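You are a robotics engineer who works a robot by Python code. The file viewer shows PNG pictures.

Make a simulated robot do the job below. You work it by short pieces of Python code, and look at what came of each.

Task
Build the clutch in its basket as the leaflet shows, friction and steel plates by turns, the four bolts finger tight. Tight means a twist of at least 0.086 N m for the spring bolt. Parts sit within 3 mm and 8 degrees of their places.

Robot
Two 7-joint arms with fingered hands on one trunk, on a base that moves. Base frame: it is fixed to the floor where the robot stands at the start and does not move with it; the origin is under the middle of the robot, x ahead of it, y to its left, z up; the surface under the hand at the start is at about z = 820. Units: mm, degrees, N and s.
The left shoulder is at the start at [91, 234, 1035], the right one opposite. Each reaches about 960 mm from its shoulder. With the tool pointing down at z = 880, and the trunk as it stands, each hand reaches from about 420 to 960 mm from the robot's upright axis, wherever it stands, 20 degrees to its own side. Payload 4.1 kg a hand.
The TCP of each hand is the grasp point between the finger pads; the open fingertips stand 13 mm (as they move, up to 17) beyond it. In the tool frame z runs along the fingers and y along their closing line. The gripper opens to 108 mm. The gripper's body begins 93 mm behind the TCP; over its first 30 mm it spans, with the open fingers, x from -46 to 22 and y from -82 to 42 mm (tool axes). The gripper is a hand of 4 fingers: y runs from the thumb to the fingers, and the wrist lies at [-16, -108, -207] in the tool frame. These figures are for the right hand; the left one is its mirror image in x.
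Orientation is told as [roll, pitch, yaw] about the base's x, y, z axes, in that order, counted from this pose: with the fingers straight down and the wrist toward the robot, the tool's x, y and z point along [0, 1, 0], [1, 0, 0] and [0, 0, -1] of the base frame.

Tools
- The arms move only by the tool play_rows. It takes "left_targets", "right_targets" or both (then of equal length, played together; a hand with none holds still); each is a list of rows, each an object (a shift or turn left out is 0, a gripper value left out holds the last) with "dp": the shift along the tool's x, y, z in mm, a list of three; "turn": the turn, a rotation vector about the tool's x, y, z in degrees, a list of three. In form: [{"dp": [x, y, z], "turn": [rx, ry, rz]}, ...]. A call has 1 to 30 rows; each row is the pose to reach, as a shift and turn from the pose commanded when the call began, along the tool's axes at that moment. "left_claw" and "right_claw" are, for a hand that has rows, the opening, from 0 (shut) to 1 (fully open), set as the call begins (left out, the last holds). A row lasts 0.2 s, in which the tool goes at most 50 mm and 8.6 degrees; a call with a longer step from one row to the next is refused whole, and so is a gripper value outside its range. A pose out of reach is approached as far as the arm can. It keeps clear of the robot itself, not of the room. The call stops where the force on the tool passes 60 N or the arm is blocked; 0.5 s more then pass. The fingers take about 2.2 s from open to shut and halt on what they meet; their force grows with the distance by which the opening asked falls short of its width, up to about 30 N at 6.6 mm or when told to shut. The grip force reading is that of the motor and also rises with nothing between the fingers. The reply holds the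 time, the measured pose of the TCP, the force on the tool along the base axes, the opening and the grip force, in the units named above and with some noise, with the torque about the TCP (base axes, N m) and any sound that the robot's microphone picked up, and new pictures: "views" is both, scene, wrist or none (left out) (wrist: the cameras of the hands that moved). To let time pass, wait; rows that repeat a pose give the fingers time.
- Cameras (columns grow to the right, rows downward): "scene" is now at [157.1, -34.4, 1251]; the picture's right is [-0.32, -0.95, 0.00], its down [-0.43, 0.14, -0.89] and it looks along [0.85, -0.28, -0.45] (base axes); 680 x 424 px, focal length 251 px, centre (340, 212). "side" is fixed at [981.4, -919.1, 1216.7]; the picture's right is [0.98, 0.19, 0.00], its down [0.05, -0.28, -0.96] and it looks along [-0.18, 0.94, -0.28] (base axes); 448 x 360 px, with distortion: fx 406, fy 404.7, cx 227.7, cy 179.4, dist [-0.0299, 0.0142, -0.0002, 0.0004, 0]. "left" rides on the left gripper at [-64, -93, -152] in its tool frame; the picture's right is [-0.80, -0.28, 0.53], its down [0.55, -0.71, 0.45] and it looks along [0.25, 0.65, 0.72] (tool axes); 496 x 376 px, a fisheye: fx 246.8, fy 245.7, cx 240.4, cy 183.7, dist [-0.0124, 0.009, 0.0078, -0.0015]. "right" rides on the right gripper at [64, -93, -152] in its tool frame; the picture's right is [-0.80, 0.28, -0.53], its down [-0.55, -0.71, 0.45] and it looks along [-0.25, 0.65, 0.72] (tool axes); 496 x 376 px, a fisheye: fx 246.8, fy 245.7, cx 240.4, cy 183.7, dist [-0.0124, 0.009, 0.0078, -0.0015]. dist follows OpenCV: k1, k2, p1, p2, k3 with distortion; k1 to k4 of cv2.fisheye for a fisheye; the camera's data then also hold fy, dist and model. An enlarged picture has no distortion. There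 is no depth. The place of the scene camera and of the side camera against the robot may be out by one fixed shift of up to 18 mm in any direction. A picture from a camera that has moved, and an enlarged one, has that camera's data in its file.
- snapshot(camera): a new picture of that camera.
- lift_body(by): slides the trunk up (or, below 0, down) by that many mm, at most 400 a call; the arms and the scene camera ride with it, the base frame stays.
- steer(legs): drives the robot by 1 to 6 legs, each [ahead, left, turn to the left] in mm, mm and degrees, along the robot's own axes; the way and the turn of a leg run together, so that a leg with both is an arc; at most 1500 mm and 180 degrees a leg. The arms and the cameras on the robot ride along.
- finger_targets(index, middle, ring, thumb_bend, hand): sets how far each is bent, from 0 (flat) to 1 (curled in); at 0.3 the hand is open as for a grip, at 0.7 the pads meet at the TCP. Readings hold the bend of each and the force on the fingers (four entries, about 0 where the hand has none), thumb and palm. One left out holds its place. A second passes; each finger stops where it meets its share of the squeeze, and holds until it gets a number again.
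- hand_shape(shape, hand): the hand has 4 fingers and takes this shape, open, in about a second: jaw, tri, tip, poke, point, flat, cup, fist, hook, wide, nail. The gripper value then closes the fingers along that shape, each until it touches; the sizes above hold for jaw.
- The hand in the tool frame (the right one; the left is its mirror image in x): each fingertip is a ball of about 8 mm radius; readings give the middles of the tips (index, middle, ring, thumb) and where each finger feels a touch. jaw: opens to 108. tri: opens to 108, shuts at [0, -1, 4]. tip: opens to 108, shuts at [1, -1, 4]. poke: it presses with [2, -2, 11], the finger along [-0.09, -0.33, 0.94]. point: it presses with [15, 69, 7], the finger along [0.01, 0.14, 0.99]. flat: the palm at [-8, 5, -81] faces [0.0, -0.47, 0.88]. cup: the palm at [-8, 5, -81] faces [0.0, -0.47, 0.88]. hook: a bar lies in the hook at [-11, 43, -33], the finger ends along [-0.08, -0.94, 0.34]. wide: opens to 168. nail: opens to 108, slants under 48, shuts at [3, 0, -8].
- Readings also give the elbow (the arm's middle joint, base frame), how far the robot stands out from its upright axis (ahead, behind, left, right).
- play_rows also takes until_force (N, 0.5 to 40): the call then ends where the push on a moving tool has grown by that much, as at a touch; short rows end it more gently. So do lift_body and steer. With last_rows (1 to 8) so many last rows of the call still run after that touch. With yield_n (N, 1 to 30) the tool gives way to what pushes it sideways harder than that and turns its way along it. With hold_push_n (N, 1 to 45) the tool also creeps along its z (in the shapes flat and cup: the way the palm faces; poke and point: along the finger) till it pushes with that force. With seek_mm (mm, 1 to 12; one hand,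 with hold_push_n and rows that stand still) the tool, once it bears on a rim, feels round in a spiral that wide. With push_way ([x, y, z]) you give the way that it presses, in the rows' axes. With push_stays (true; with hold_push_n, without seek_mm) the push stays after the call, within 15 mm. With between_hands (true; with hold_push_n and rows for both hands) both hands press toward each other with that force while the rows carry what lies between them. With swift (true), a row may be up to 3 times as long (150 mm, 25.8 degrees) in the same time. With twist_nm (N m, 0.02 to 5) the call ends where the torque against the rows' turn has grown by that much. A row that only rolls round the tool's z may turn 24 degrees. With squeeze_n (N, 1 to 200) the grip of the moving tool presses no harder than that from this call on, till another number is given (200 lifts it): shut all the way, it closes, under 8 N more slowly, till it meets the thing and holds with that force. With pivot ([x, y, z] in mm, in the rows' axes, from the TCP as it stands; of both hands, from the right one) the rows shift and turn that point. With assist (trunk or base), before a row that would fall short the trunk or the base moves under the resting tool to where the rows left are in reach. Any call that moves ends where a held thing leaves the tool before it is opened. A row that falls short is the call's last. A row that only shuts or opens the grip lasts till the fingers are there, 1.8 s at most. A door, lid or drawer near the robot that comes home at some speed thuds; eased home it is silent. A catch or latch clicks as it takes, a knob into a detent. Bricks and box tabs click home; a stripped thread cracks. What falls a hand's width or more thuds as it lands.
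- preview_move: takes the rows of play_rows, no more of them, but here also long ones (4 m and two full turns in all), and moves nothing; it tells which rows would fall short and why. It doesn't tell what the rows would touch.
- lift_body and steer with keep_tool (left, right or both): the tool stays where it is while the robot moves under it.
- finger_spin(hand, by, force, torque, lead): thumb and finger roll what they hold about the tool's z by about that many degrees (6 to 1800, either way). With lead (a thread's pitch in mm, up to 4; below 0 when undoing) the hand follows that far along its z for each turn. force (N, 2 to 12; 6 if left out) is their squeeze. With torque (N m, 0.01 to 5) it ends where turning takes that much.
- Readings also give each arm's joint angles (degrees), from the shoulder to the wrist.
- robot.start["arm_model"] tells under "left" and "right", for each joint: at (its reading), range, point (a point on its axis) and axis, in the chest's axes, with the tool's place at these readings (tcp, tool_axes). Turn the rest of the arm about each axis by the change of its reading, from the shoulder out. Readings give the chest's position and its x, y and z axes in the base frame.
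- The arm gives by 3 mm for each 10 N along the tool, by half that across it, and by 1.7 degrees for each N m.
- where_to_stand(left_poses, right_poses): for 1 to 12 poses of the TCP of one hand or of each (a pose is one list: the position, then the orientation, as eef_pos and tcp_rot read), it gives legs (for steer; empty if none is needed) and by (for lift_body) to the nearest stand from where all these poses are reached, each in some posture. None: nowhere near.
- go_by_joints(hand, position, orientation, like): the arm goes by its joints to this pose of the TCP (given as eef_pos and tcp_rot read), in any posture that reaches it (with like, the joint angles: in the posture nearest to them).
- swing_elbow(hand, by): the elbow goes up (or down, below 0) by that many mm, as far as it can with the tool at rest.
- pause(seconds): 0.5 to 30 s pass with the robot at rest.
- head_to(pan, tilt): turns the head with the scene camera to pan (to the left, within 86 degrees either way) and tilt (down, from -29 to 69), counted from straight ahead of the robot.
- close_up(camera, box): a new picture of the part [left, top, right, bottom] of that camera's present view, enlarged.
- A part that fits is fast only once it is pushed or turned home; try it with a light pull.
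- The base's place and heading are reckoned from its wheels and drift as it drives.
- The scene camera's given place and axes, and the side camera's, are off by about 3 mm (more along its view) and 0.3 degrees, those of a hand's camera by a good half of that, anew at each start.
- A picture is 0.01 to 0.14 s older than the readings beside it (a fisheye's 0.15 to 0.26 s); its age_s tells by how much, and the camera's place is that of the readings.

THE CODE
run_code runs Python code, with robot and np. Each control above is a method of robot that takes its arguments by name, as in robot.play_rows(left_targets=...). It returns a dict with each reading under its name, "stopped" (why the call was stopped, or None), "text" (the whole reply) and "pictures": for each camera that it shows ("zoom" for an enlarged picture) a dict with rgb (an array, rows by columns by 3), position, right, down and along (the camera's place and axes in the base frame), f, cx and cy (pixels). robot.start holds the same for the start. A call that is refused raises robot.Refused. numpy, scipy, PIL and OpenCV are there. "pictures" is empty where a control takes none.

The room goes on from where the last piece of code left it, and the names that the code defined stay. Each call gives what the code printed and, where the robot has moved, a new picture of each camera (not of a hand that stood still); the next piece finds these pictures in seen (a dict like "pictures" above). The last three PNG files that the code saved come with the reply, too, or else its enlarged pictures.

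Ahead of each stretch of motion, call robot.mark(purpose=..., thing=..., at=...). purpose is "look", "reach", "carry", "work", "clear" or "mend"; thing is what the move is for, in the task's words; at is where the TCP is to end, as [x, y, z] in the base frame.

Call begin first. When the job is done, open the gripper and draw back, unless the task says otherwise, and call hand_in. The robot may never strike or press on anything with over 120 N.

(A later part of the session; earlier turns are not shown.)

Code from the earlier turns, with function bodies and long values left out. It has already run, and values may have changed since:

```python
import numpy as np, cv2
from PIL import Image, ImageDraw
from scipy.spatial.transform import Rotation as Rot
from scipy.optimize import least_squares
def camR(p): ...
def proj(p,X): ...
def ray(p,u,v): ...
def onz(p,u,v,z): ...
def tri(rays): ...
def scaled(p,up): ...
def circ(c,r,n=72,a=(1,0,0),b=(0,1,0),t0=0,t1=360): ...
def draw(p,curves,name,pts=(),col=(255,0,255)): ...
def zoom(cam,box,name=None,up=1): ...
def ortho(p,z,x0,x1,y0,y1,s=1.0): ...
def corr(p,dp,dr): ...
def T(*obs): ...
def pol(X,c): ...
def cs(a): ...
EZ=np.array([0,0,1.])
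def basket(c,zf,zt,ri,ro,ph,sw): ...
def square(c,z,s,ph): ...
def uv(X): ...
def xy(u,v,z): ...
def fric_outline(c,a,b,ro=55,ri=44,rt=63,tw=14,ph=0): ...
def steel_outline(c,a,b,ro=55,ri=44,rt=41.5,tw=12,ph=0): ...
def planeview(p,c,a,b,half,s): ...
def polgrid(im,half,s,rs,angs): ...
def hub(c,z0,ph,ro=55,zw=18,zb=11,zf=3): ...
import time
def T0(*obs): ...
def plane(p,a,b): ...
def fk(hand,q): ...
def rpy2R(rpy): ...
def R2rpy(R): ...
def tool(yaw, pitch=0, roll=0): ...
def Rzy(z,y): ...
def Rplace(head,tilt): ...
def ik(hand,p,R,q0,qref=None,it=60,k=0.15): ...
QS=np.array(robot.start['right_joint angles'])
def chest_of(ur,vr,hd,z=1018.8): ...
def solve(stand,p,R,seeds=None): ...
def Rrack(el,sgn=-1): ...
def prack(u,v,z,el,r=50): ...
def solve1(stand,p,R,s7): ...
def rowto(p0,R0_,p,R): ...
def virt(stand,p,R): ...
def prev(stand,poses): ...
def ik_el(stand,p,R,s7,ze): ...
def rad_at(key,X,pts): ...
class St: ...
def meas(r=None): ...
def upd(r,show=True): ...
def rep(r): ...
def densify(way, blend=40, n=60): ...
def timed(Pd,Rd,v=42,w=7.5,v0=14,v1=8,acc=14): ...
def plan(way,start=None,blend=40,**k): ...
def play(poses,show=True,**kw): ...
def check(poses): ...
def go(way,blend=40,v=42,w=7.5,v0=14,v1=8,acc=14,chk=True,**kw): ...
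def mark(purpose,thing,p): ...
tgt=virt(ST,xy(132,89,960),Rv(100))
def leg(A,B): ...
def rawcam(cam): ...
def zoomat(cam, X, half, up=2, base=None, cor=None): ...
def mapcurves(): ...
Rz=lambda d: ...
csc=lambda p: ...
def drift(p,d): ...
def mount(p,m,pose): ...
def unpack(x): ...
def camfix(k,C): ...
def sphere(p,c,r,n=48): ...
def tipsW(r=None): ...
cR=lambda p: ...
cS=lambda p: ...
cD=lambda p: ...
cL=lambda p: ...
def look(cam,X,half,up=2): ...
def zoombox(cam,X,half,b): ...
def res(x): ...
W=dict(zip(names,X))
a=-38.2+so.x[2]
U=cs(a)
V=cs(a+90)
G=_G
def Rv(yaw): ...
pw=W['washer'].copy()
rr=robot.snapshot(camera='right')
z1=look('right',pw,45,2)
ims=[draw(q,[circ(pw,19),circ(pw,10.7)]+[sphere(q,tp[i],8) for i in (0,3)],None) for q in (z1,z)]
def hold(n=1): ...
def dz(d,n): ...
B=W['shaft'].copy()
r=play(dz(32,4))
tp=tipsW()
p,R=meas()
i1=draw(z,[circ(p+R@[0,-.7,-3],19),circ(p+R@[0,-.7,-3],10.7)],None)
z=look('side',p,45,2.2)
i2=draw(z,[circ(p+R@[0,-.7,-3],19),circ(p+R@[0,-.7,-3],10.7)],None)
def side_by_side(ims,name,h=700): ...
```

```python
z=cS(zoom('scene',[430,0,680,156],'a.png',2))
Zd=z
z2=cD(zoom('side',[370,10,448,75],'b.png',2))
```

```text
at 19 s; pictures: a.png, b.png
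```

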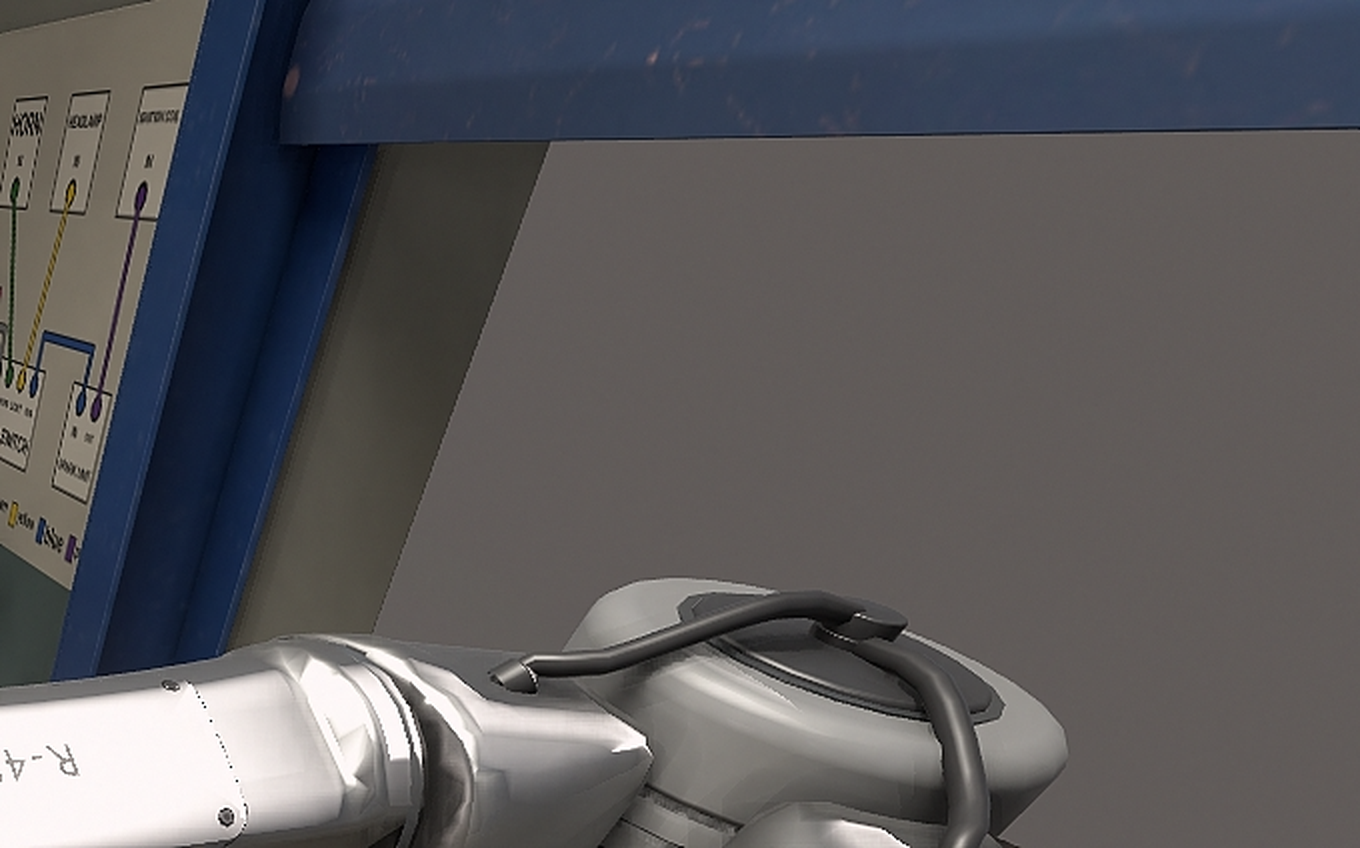

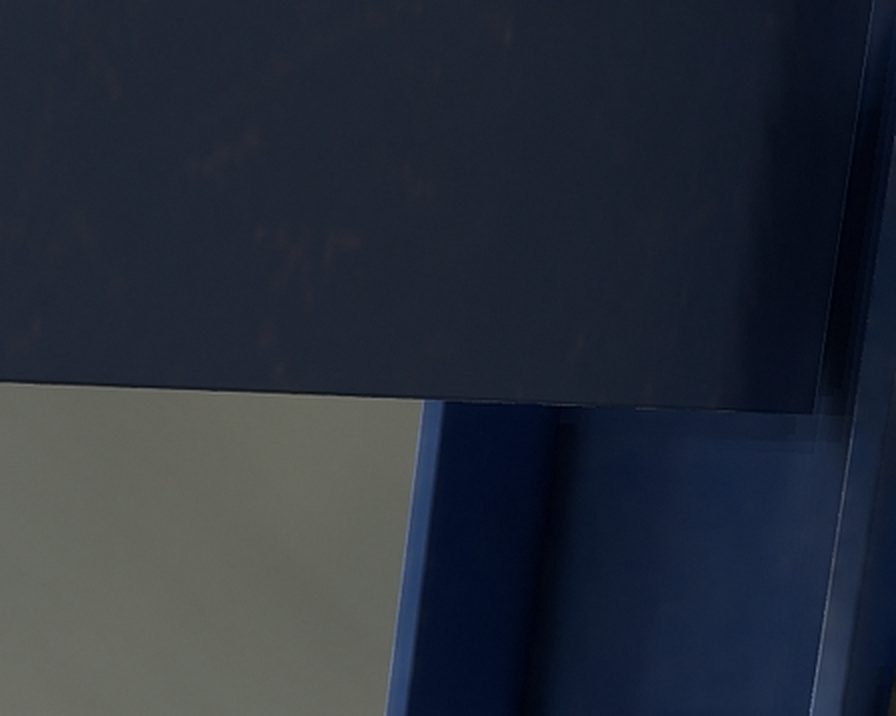

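```python
for nm,o1,o2 in [('post inner flange',(215,145),(425,402)),('door corner',(279,146),(812,413))]:
    X,e=tri([ray(Zd,*o1),ray(z2,*o2)]); print(nm,uv(X),e)
def chest(r=None):
    r=r or G.r; return np.array(r['chest position']),np.array(r['chest axes']).T
def swivel(q):
    P=fk('right',q)[2]; S,E,Wr=P[1],P[3],P[5]; n=(Wr-S)/np.linalg.norm(Wr-S)
    e=E-S; e-=n*(e@n); d=-EZ+n*n[2]; d/=np.linalg.norm(d)
    return np.degrees(np.arctan2(np.cross(d,e)@n,d@e))
for q in [QS,[97.0,46.7,-58.2,121.5,-105.0,99.5,-92.5],[87.5,44.4,-66.2,127.3,-118.3,95.4,-86.5],[85.8,43.6,-67.9,127.7,-121.2,94.9,-85.6]]: print(swivel(q))
def simq(poses,q=None,show=3):
    c,Rc=chest(); q=np.array(G.r['right_joint angles']) if q is None else q; out=[]
    for p,R in poses:
        q,e=ik('right',Rc.T@(p-c),Rc.T@R,q,it=15); P=fk('right',q)[2]
        out.append((q,uv(Rc@P[3]+c),uv(Rc@P[5]+c),e))
    if show:
        for o in out[::-1][::show][::-1]: print('q',o[0].round().astype(int),'elb',o[1].round(),'wr',o[2].round(),'e',round(o[3],1),'sw',round(swivel(o[0])))
    return out
way=[(xy(160,110,930),Rv(97)),(xy(290,230,972),Rv(86)),(xy(378,400,968),Rv(76)),(B+EZ*40,Rv(74)),(B+EZ*14,Rv(74))]
poses=plan(way); print(len(poses),check(poses)); simq(poses);
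```

```text
post inner flange [ 564.2   636.13 1233.98] [0.96 0.96]
door corner [ 619.34  676.12 1232.51] [0.33 0.33]
-70.09476149466673
-94.42588663867966
-95.13189961290132
-95.27242729552319
15 True
q [  92   55  -60  122 -108   95  -96] elb [ 533.   63. 1126.] wr [ 204.   20. 1142.] e 0.0 sw -94
q [  89   66  -59  111 -107   90 -110] elb [ 599.   21. 1129.] wr [ 280.  100. 1171.] e 0.0 sw -92
q [  87   67  -61   92 -110   85 -123] elb [ 603.   20. 1119.] wr [ 333.  205. 1177.] e 0.0 sw -90
q [  86   58  -62   66 -113   78 -135] elb [ 561.   54. 1102.] wr [ 368.  318. 1159.] e 0.0 sw -89
q [  84   51  -63   52 -116   71 -139] elb [ 524.   77. 1072.] wr [ 370.  370. 1102.] e 0.0 sw -90
at 19 s; pictures: scene, side
```

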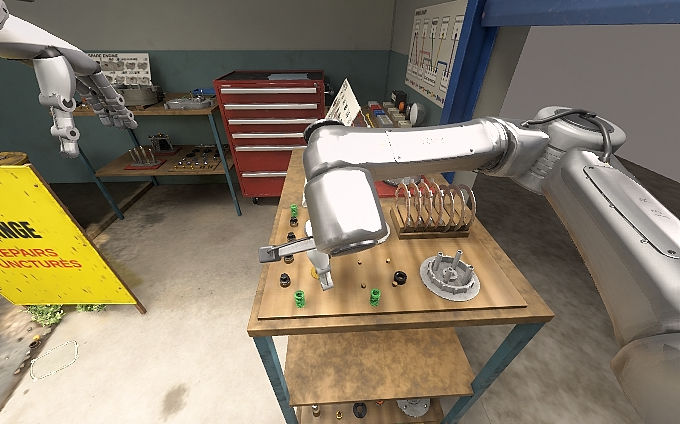

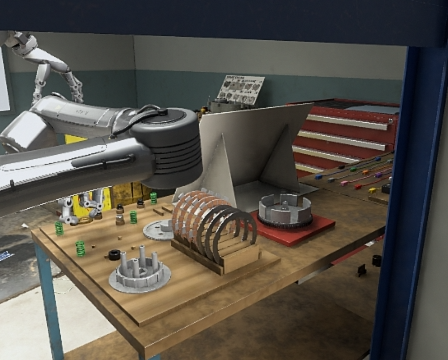

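```python
def track(q,poses,c,Rc,Wt=np.ones(7)):
    q=np.array(q,float)
    for p,R in poses:
        pl=Rc.T@(p-c); Rl=Rc.T@R
        for i in range(4):
            pp,RR,P,A=fk('right',q)
            e=np.r_[pl-pp,200*Rot.from_matrix(Rl@RR.T).as_rotvec()]
            J=np.vstack([np.cross(A,pp-P).T,200*A.T])*Wt
            q=q+np.degrees(Wt*(J.T@np.linalg.solve(J@J.T+4*np.eye(6),e)))
    return q
ps=plan([tgt],start=meas(robot.start),v=10,w=2)
q=track(QS,ps,*chest(robot.start)); print(q.round(1),swivel(q))
```

```text
[  88.3   41.5  -47.8  120.9 -110.4  108.8  -96.6] -83.70878460004603
at 19 s; pictures: none, as the robot has not moved
```

```python
el=np.array(G.r['right_elbow']); z=look('side',el,130,2)
draw(z,[circ(el+EZ*h,55) for h in (-60,0,60)],'a.png',pts=[el]);
```

```text
at 19 s; pictures: a.png
```

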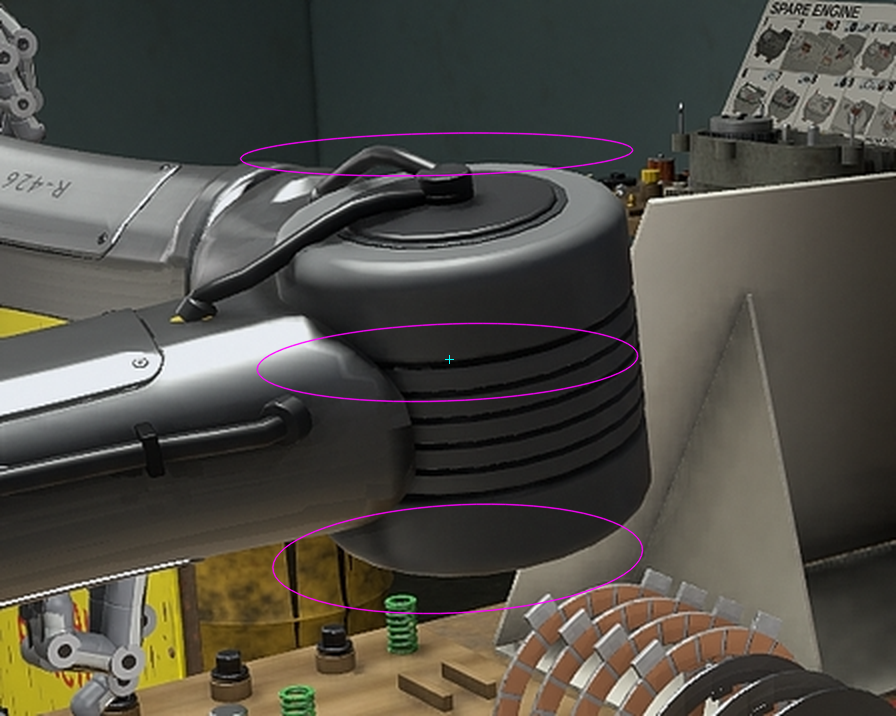

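```python
r=play(poses); r=upd(robot.pause(seconds=0.5),False); rep(r)
def baskL(): return [circ(B,6.7),square(B,B[2]-15,14,a+1.35)]+basket(B,B[2]-29,B[2]-1,58,61.5,a+31.35,19.5)
p,R=meas(); wc=p+R@[0.3,0,-1.3]
Lw=[(circ(wc,19),(0,255,255)),(circ(wc,10.7),(0,255,255))]
V_={c:look(c,B+EZ*5,h,2) for c,h in (('right',42),('side',50),('scene',50),('left',45))}
draw(V_['right'],baskL()+Lw,'a.png'); side_by_side([draw(V_[c],baskL()+Lw,None) for c in ('side','left')],'b.png'); draw(V_['scene'],baskL()+Lw,'c.png');
```

```text
t 22.7 stop None | uv [384.6  479.94 895.2 ] rpy [ 0.    0.1  73.89] F [0.4, -0.4, -0.3] M [-0.03, 0.0, 0.01] w 27.5 ff [2.7, 0.0, 0.0, 0.0, 2.8, 0.1]
   tips [[1.2, 20.8, -6.4], [-10.0, -2.9, -58.8], [-26.9, -6.5, -67.7], [-1.5, -23.8, -7.4]] q [84.0, 51.6, -63.3, 52.9, -115.5, 71.4, -138.6] elb [ 528.   76. 1073.] chest z 1018.4
   >> right_touch: [[0.6, 18.2, -0.7], -, -, [-1.2, -20.2, -0.1]] | right joints allow a turn about the tool's z of: [60.0, -20.0]
t 23.2 stop None | uv [384.6  479.94 895.3 ] rpy [ 0.    0.   73.89] F [0.0, -0.2, -0.5] M [0.03, 0.03, -0.01] w 27.9 ff [2.9, 0.0, 0.0, 0.0, 3.0, 0.1]
   tips [[1.2, 20.8, -6.4], [-10.0, -2.5, -57.6], [-27.0, -5.6, -65.7], [-1.5, -23.8, -7.4]] q [84.0, 51.6, -63.3, 52.9, -115.6, 71.4, -138.6] elb [ 528.   76. 1073.] chest z 1018.6
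   >> right_mean force: [-0.15, 0.23, 0.01] | right_touch: [[-0.1, 17.9, 0.6], -, -, [-0.6, -19.5, -0.2]]
at 23 s; pictures: scene, right, side, a.png, b.png, c.png
```

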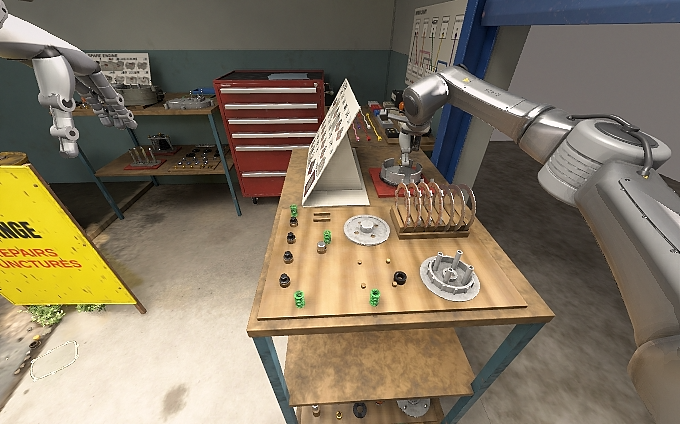

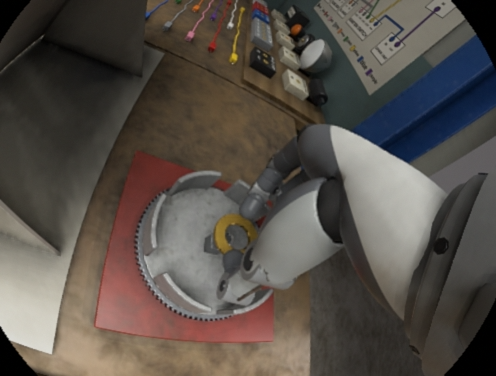

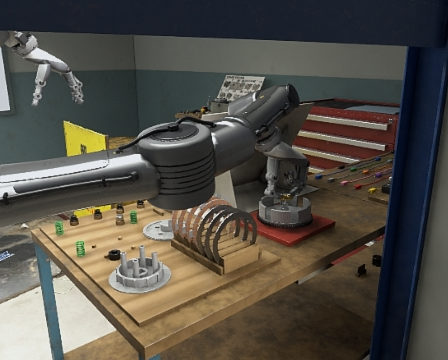

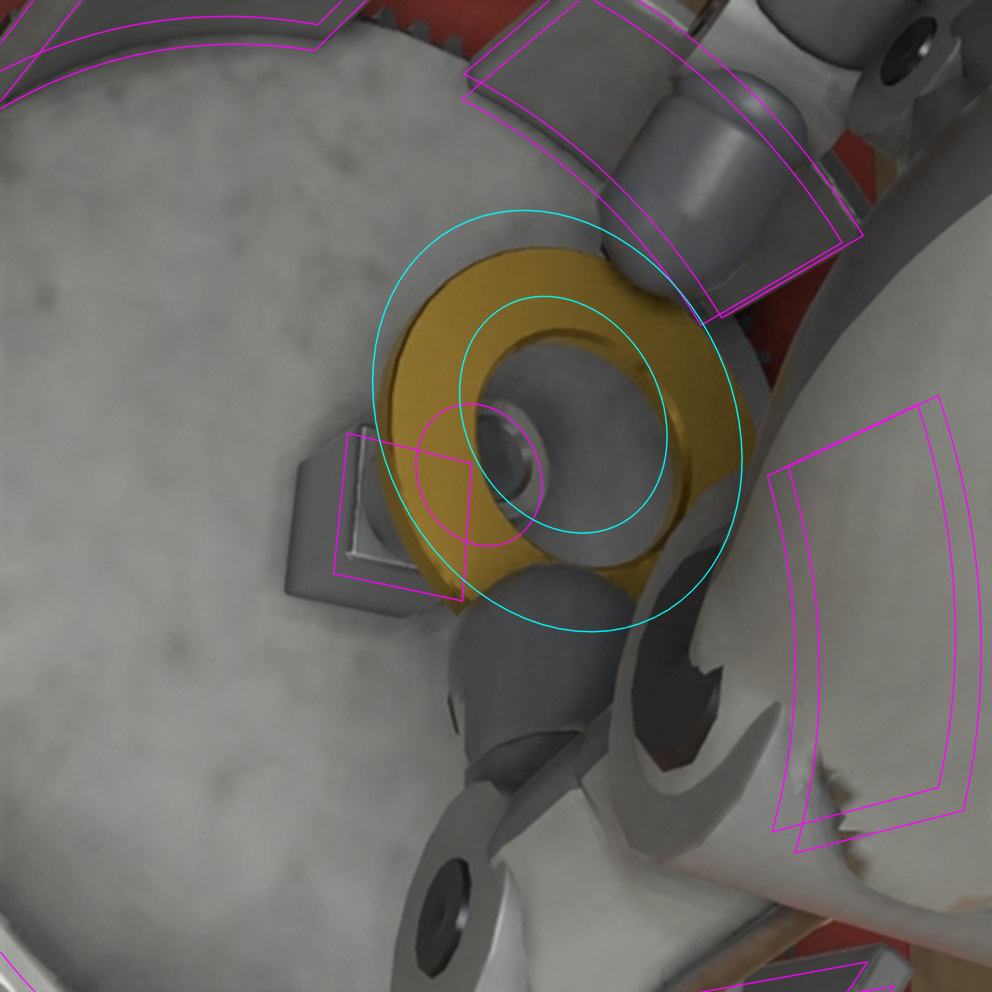

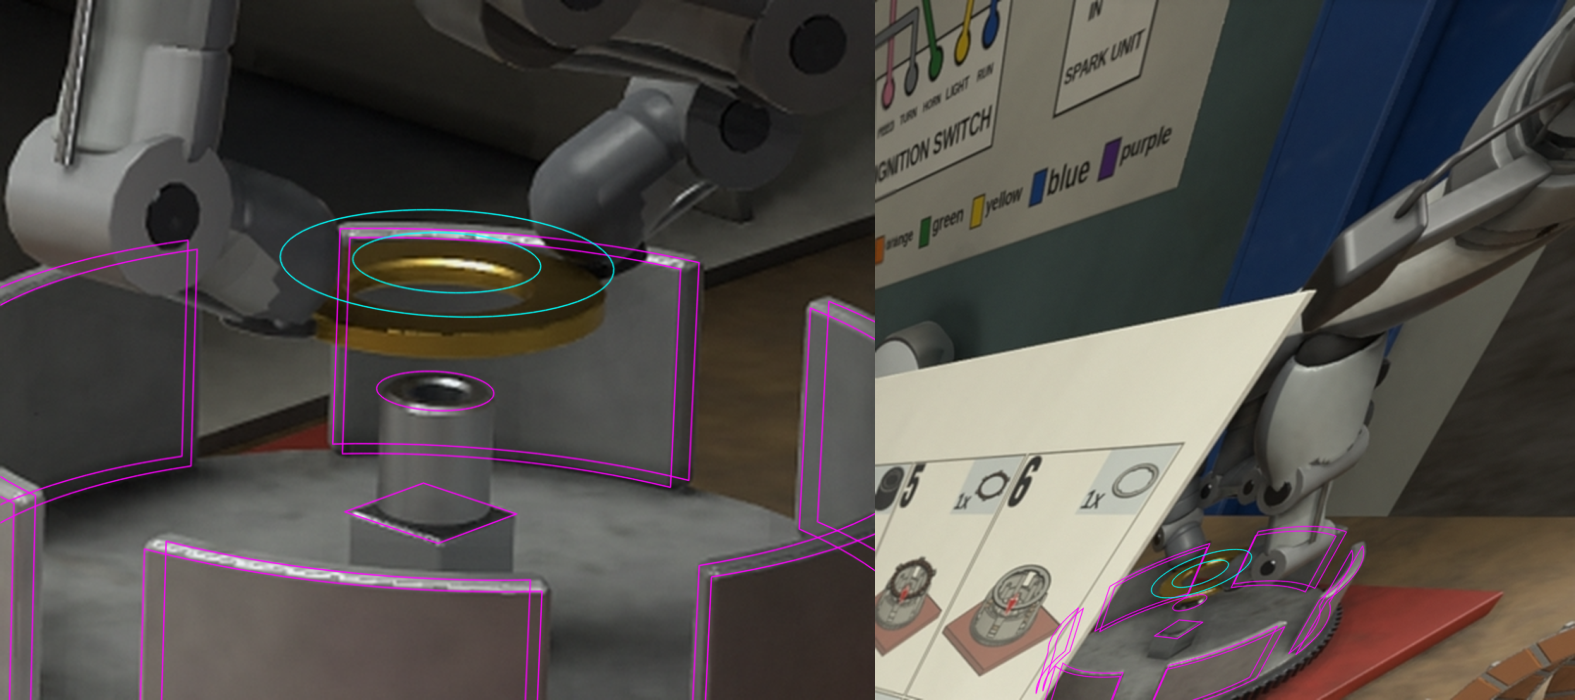

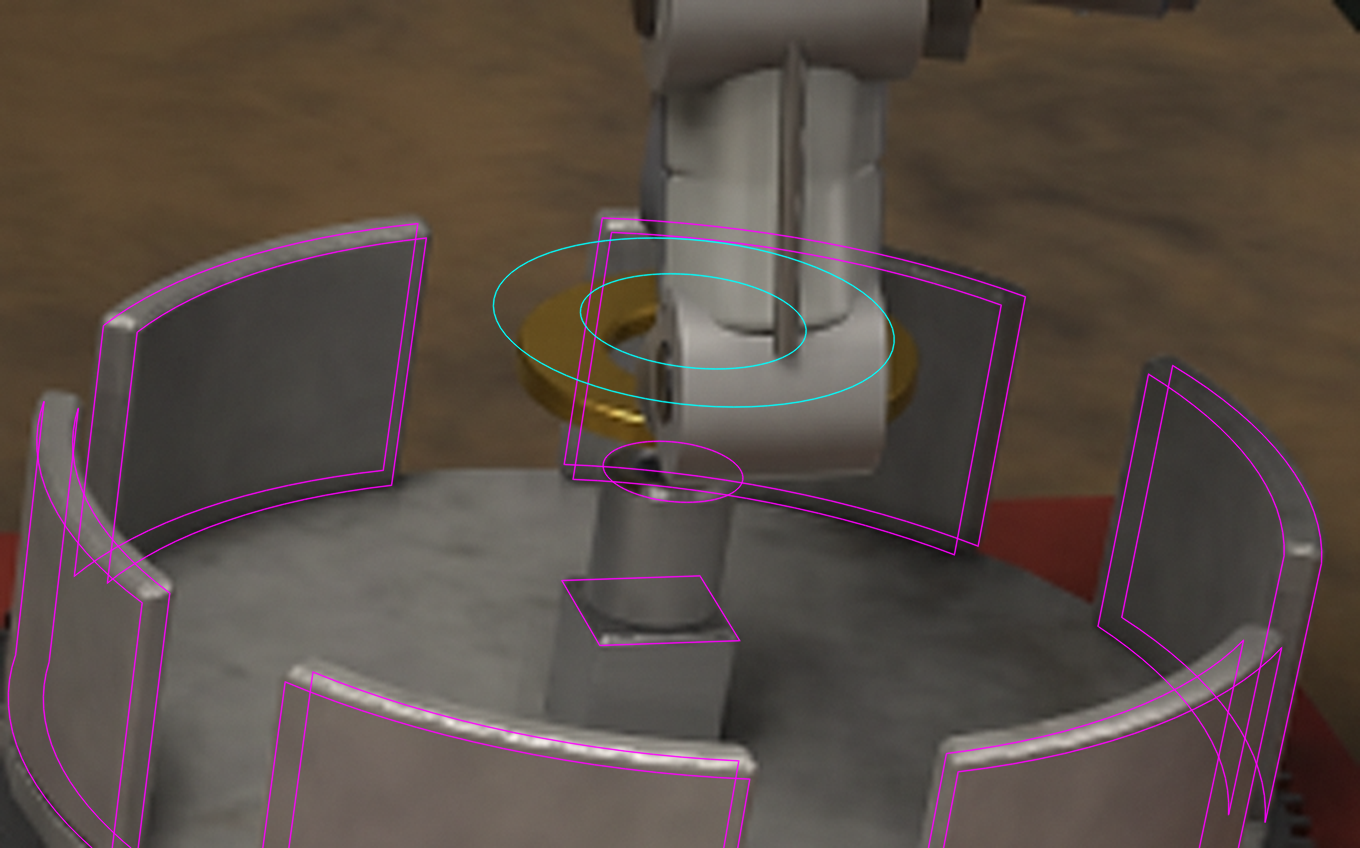

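```python
ef = r'''
from scipy.ndimage import map_coordinates, gaussian_filter
def prep(p,sg=1.5):
    if '_f' not in p:
        im=np.sqrt(p['rgb'].astype(np.float32)/255)*255
        p['_f']=[gaussian_filter(im[...,c],sg) for c in range(3)]
    return p['_f']
def search(p,q,n,rng,pol=None):
    f=prep(p); t=np.arange(-rng-1,rng+1.01,.5); tn=np.stack([-n[:,1],n[:,0]],1)
    prof=0
    for o in (-3,0,3):
        pts=q[:,None,:]+t[None,:,None]*n[:,None,:]+o*tn[:,None,:]-.5
        prof=prof+np.stack([map_coordinates(c,[pts[...,1],pts[...,0]],order=1,mode='nearest') for c in f],2)/3
    g=(prof[:,4:]-prof[:,:-4])/2; tt=t[2:-2]
    m=np.linalg.norm(g,axis=2) if pol is None else np.maximum(g@np.array(pol,float),0)
    k=np.argmax(m*np.exp(-.5*(tt/(rng*1.1))**2),1); i=np.arange(len(q))
    ok=(k>0)&(k<len(tt)-1); kk=np.clip(k,1,len(tt)-2)
    y0,y1,y2=m[i,kk-1],m[i,kk],m[i,kk+1]; den=y0-2*y1+y2
    d=np.clip(np.where(den<0,.5*(y0-y2)/np.where(den<0,den,-1),0),-1,1)
    h,w=p['rgb'].shape[:2]; ok&=(q[:,0]>3)&(q[:,0]<w-3)&(q[:,1]>3)&(q[:,1]<h-3)
    return tt[kk]+d*.5,np.where(ok,y1,0)
def edgefit(model,x0,rngs=(12,7,4,3),prior=None,thr=1.5,name=None,h=700,quiet=False):
    # model(x) -> list of (camera, Nx3 polyline[, polarity])
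    x=np.array(x0,float); x00=x.copy()
    for rng in rngs:
        obs=[]
        for it in model(x):
            p,c=it[:2]; q=proj(p,c); tg=np.gradient(q,axis=0); tg/=np.linalg.norm(tg,axis=1)[:,None]+1e-9; n=np.stack([tg[:,1],-tg[:,0]],1)
            off,st=search(p,q,n,rng,it[2] if len(it)>2 else None); obs.append((q+n*off[:,None],n,np.where(st>thr,np.minimum(st/6,1)**.5,0)))
        def f(x):
            r=[((proj(it[0],it[1])-o[0])*o[1]).sum(1)*o[2] for it,o in zip(model(x),obs)]
            if prior is not None: r.append((x-x00)/np.array(prior,float))
            return np.concatenate(r)
        so=least_squares(f,x,loss='cauchy',f_scale=max(rng/4,.8),max_nfev=15); x=so.x
    if not quiet:
        r=so.fun[so.fun!=0]; print('fit',x,'med',np.median(np.abs(r)).round(2),'n',len(r))
    if name:
        ims={}
        for it,o in zip(model(x),obs):
            p=it[0]; k=id(p['rgb']); im=ims.setdefault(k,p['rgb'].copy())
            cv2.polylines(im,[np.round((proj(p,it[1])-.5)*16).astype(np.int32)],False,(255,0,255),1,cv2.LINE_AA,4)
            for u_,w_ in zip(o[0],o[2]):
                if w_>0: cv2.circle(im,(int(u_[0]),int(u_[1])),1,(0,255,255),-1)
        side_by_side(list(ims.values()),name,h)
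    return x
def seg(A,Bp,n=10,m=.1):
    t=np.linspace(m,1-m,n)[:,None]; return np.array(A)*(1-t)+np.array(Bp)*t
def shiftcam(p,d,r=None):
    prep(p); q=dict(p); q['position']=p['position']+np.array(d)
    if r is not None:
        R=Rot.from_rotvec(np.radians(r)).as_matrix()
        for k in ('right','down','along'): q[k]=R@p[k]
    return q
def silh(p,c,r,z0,z1,n=8,ax=(0,0,1.)):
    # the two outline edges of a cylinder with axis ax through c
    ax=np.array(ax,float); c=np.array(c,float); d=p['position']-c; d=d-ax*(d@ax); D=np.linalg.norm(d); d/=D; e=np.cross(ax,d)
    k=r/D; return [seg(c+r*(k*d+s*np.sqrt(1-k*k)*e)+ax*z0,c+r*(k*d+s*np.sqrt(1-k*k)*e)+ax*z1,n) for s in (1,-1)]
def ucirc(c,r,t0=0,t1=360,n=None,tilt=(0,0)):
    R=Rot.from_rotvec(np.radians(tilt[0]*U+tilt[1]*V)).as_matrix()
    return circ(c,r,n or max(6,int(abs(t1-t0)/6)),R@U,R@V,t0,t1)
def azim(p,c): d=p['position']-np.array(c); return np.degrees(np.arctan2(d@V,d@U))
'''
open('ef.py','w').write(ef); exec(ef)
def P_(obs): 
    X,e=tri([ray(p,u,w) for p,u,w in obs]); return X,e
k=V_['side']['rgb'].shape[0]/700
print(k,V_['side']['rgb'].shape)
# basket model against side + scene + right (right camera may shift)
VR=look('right',B-EZ*10,85,2); VS=look('scene',B-EZ*10,95,2); VD=look('side',B-EZ*10,85,2.5)
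draw(VR,baskL(),'a.png');draw(VS,baskL(),'b.png');draw(VD,baskL(),'c.png');
```

```text
1.022857142857143 (716, 896, 3)
at 23 s; pictures: a.png, b.png, c.png
```

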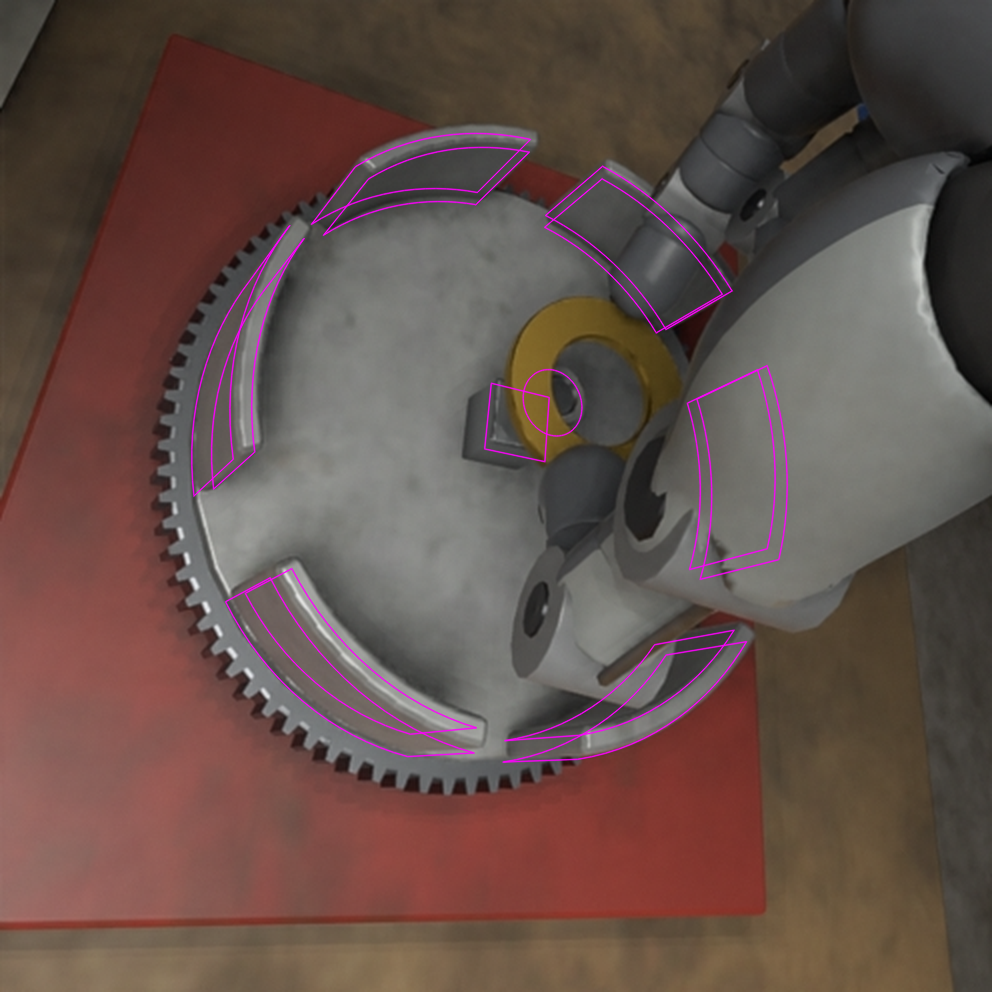

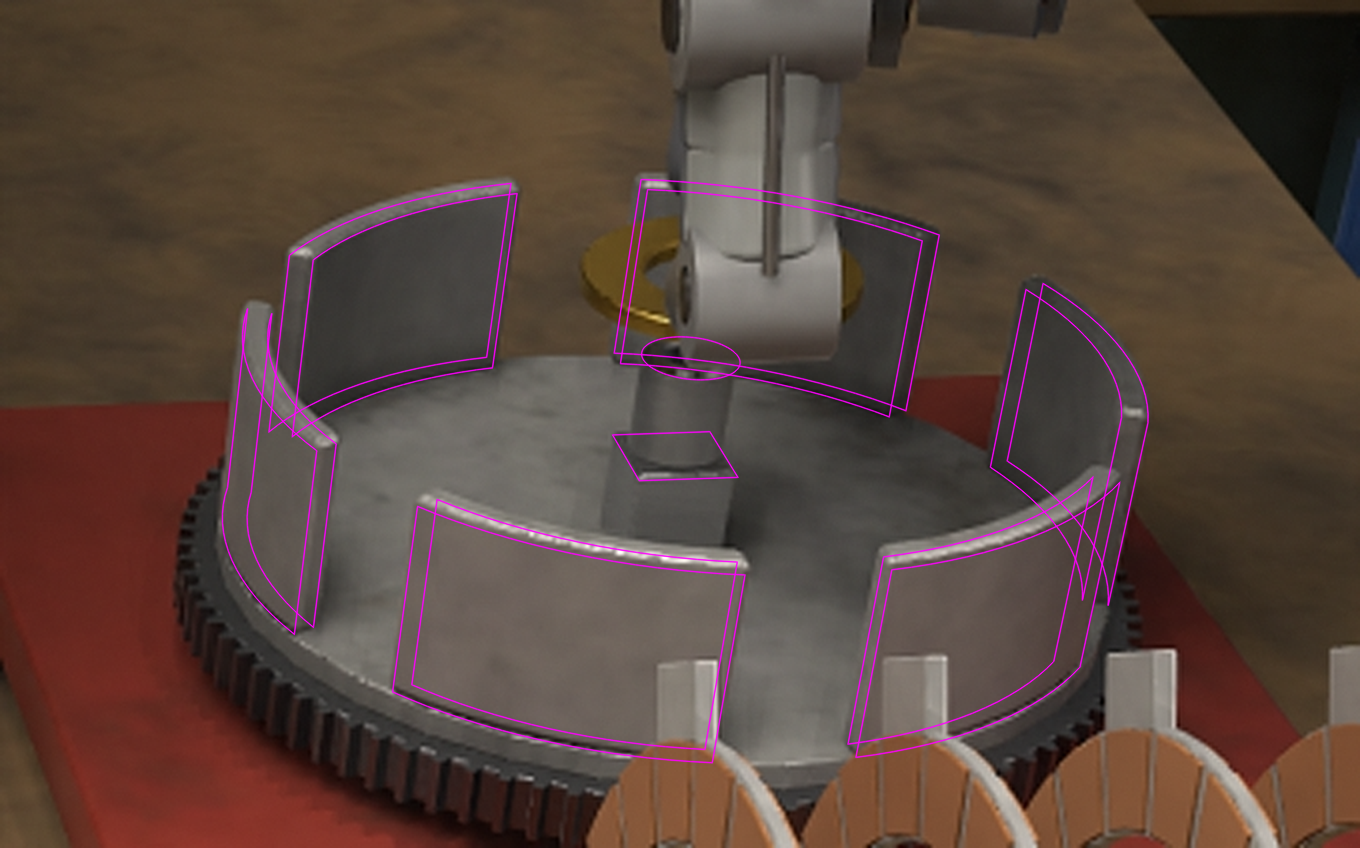

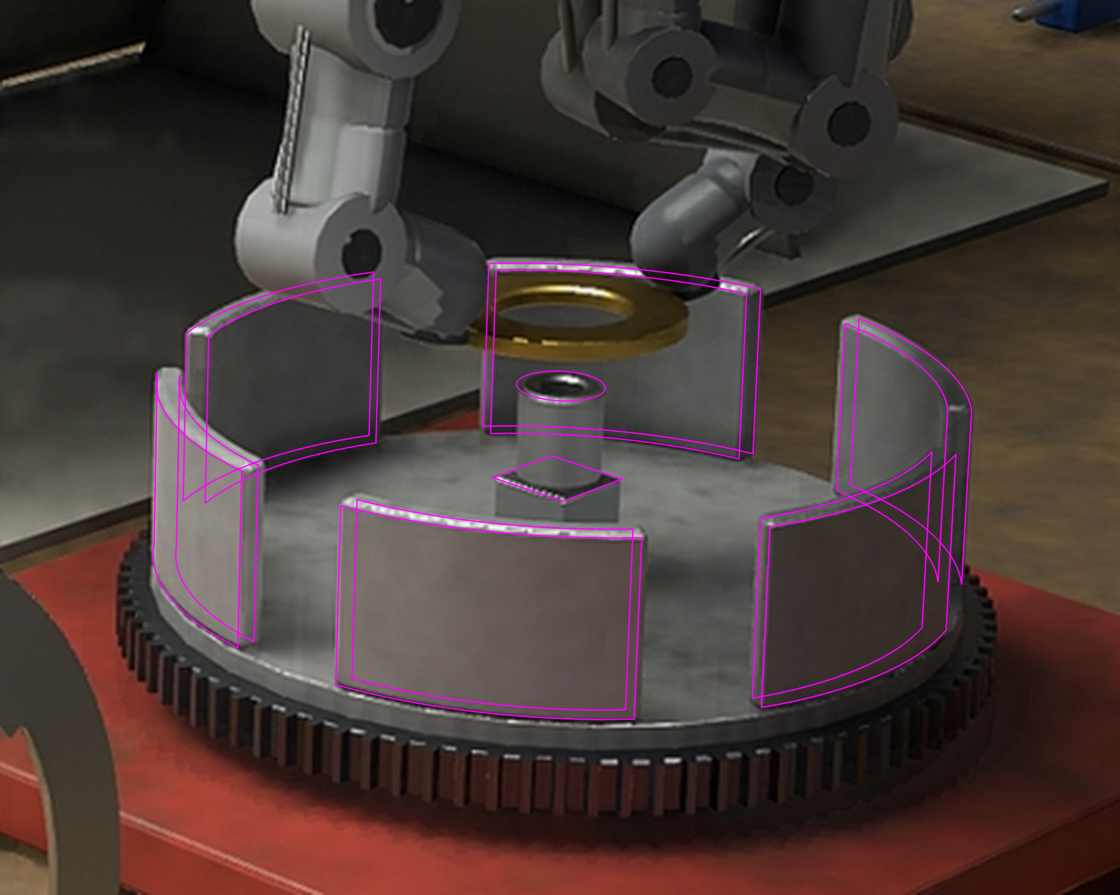

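```python
def occl(p,X,c,zt,zf=852,r=59.8,ph=31.35,sw=19.5):
    # is X hidden by the basket's wall as seen from p
    o=p['position']; d=o-X; q=(X-c)[:,:2]; d2=d[:,:2]
    A=(d2*d2).sum(1); Bq=(q*d2).sum(1); Cq=(q*q).sum(1)-r*r; disc=Bq*Bq-A*Cq; hid=np.zeros(len(X),bool)
    for s_ in (1,-1):
        t=(-Bq+s_*np.sqrt(np.maximum(disc,0)))/A; Y=X+d*t[:,None]
        ang=np.degrees(np.arctan2((Y-c)@V,(Y-c)@U))-ph; gap=np.abs((ang+30)%60-30)<np.degrees(sw/2/r)-1.5
        hid|=(disc>0)&(t*np.sqrt(A)>6)&(Y[:,2]<zt+1)&(Y[:,2]>zf-12)&~gap
    return hid
def bask_model(p,b,bx0=None,shaft=True):
    # b: cx,cy,zt,ri,ro,ph,sw,half,zr,rs
    bx0=b if bx0 is None else bx0
    def gen(b):
        c=np.array([b[0],b[1],b[2]]); out=[]
        c0=np.array([bx0[0],bx0[1],bx0[2]]); d=p['position']-c0
        for k in range(6):
            a0=b[5]+60*k; h=np.degrees(np.arcsin(b[6]/2/60))
            for j in range(3):
                t0=a0+h+2+j*(56-2*h)/3; t1=t0+(56-2*h)/3; am=bx0[5]+60*k+30+(j-1)*12
                e=cs(a+am); facing=(d-e*60)@e
                out.append(ucirc(c,b[3] if facing>0 else b[4],t0,t1,5))
            for s_,aa,aa0 in ((1,a0,bx0[5]+60*k),(-1,a0+60,bx0[5]+60*k+60)):
                e=cs(a+aa); t=cs(a+aa+90)*s_; e0=cs(a+aa0); t0_=cs(a+aa0+90)*s_; v=d-e0*60-t0_*10
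                r=b[3] if ((v@e0>0)!=(v@t0_>0)) else b[4]
                P=c+e*np.sqrt(r*r-b[6]**2/4)+t*b[6]/2
                out.append(seg(P-EZ*2,P-EZ*22,8))
        sq=square(c,b[8],2*b[7],a+b[5]-30)
        for k in range(4):
            n=cs(a+bx0[5]-30+90*(k+1))
            if (d-n*86)@n<0:
                for j in range(3): out.append(seg(sq[k]+(sq[k+1]-sq[k])*j/3,sq[k]+(sq[k+1]-sq[k])*(j+1)/3,8))
        if shaft: out+=silh(p,c,b[9],-11,-2,8)
        return out
    ref=gen(bx0); cur=gen(b); c0=np.array(bx0[:3])
    return [(p,c) for c,c_ in zip(cur,ref) if not occl(p,c_,c0,bx0[2]).any()]
BP=np.array([B[0],B[1],880.7,58,61.5,31.35,19.5,86.5,832.4,6.6]); BP0=BP.copy()
def model(x):
    b=x[:10]
    return bask_model(VD,b,BP0)+bask_model(shiftcam(VS,x[10:13]),b,BP0)+bask_model(shiftcam(VR,x[13:16],x[16:19]),b,BP0)
x=edgefit(model,np.r_[BP,0,0,0,-1,-1,-1,0,0,0],rngs=(9,6,4,3),prior=[1,1,1,1,1,1,1,1,1,.5]+[.3]*3+[1.5]*3+[.05]*3,name='a.png',h=560)
print(uv([x[0],x[1],x[2]]))
```

```text
fit [947.13   9.98 881.05  57.67  61.2   31.5   17.97  86.79 833.07   6.47  -0.17  -0.42  -0.36   0.81  -1.01  -2.34   0.02   0.22   0.24] med 0.59 n 585
[384.41 478.9  881.05]
at 23 s; pictures: none, as the robot has not moved
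```

```python
BP=x[:10].copy(); BP0=BP.copy(); B=np.array([BP[0],BP[1],BP[2]]); dS=x[10:13].copy(); dR=x[13:19].copy()
def side_by_side(ims,name,h=700):
    im=np.hstack([cv2.resize(i,(int(i.shape[1]*h/i.shape[0]),h),interpolation=cv2.INTER_AREA) for i in ims])
    if im.shape[1]>1800: im=cv2.resize(im,(1800,int(h*1800/im.shape[1])),interpolation=cv2.INTER_AREA)
    Image.fromarray(im).save(name)
cr=shiftcam(V_['right'],dR[:3],dR[3:]); cs_=shiftcam(V_['scene'],dS); cd=V_['side']
def model(x):
    c=x[:3]; tl=x[3:5]; n=Rot.from_rotvec(np.radians(tl[0]*U+tl[1]*V)).apply(EZ)
    return [(cr,ucirc(c,19,95,170,tilt=tl)),(cr,ucirc(c-n*2.7,19,185,230,tilt=tl)),(cr,ucirc(c,10.6,140,300,tilt=tl)),(cr,ucirc(c-n*2.7,10.6,10,110,tilt=tl)),
            (cd,ucirc(c-n*2.7,19,-100,30,tilt=tl)),(cs_,ucirc(c,19,110,160,tilt=tl)),(cs_,ucirc(c-n*2.7,19,170,230,tilt=tl)),(cs_,ucirc(c,19,-10,20,tilt=tl))]
x=edgefit(model,np.r_[xy(387,478,893.5),0,0],rngs=(14,8,4,3),name='a.png'); print(uv(x[:3])-uv(B))
```

```text
fit [947.34   6.88 894.9   -1.77  -2.45] med 0.7 n 114
[ 2.04 -2.35 13.85]
at 23 s; pictures: a.png
```

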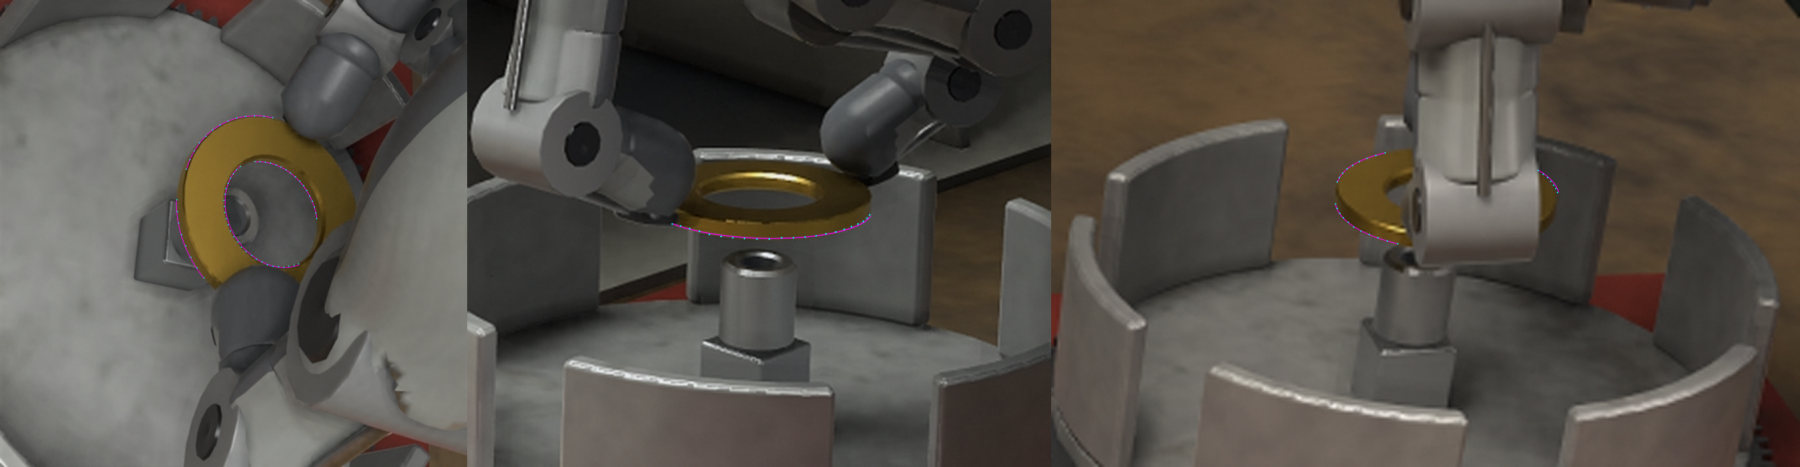

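```python
p0,R0m=meas(); wrel=x[:3]-p0; wt=x[3:5]
d=B-x[:3]; d[2]=0
pc_,Rc_=G.cmd
r=go([(pc_+d-EZ*7,Rc_),(pc_+d-EZ*23.5,Rc_)],v=9,v0=5,v1=3,blend=3)
r=upd(robot.pause(seconds=0.5),False)
print('washer by arm',uv(meas()[0]+wrel)-uv(B))
def regR(half=85):
    VR=look('right',B-EZ*10,half,2)
    x=edgefit(lambda x:bask_model(shiftcam(VR,x[:3],x[3:]),BP),dR,rngs=(8,5,3),prior=[1.5]*3+[.05]*3)
    return x
dR=regR()
cr=shiftcam(look('right',B-EZ*10,42,2),dR[:3],dR[3:]); cs_=shiftcam(look('scene',B-EZ*10,50,2),dS); cd=look('side',B-EZ*10,50,2)
def model(x):
    c=x[:3]; tl=x[3:5]; n=Rot.from_rotvec(np.radians(tl[0]*U+tl[1]*V)).apply(EZ)
    return [(cr,ucirc(c,19,95,170,tilt=tl)),(cr,ucirc(c-n*2.7,19,185,230,tilt=tl)),(cr,ucirc(c,10.6,140,300,tilt=tl)),
            (cd,ucirc(c-n*2.7,19,-30,30,tilt=tl)),(cd,ucirc(c,19,50,75,tilt=tl)),(cs_,ucirc(c,19,110,160,tilt=tl)),(cs_,ucirc(c-n*2.7,19,170,230,tilt=tl)),(cs_,ucirc(c,19,-10,20,tilt=tl))]
x=edgefit(model,np.r_[meas()[0]+wrel,wt],rngs=(14,8,4,3),name='a.png'); print(uv(x[:3])-uv(B))
```

```text
t 24.3 stop None | uv [382.93 480.82 872.7 ] rpy [ 0.    0.   73.89] F [0.9, 0.4, -1.6] M [0.0, -0.01, 0.02] w 27.9 ff [2.9, 0.1, 0.1, 0.0, 3.0, 0.0]
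   tips [[1.2, 20.8, -6.4], [-10.0, -2.5, -57.6], [-27.0, -5.6, -65.7], [-1.5, -23.8, -7.4]] q [82.4, 50.9, -63.8, 53.0, -116.2, 69.6, -137.5] elb [ 528.   75. 1063.] chest z 1018.6
   >> right_touch: [[0.2, 17.6, -0.3], -, -, [-1.6, -19.5, -0.3]] | right joints allow a turn about the tool's z of: [50.0, -20.0]
washer by arm [ 0.46 -1.41 -8.45]
fit [ 3.25 -0.67  0.05 -0.19  0.66  0.68] med 0.79 n 154
fit [945.93   9.05 872.19  -1.96  -1.89] med 0.97 n 90
[-0.4  -1.46 -8.85]
at 25 s; pictures: scene, right, side, a.png
```

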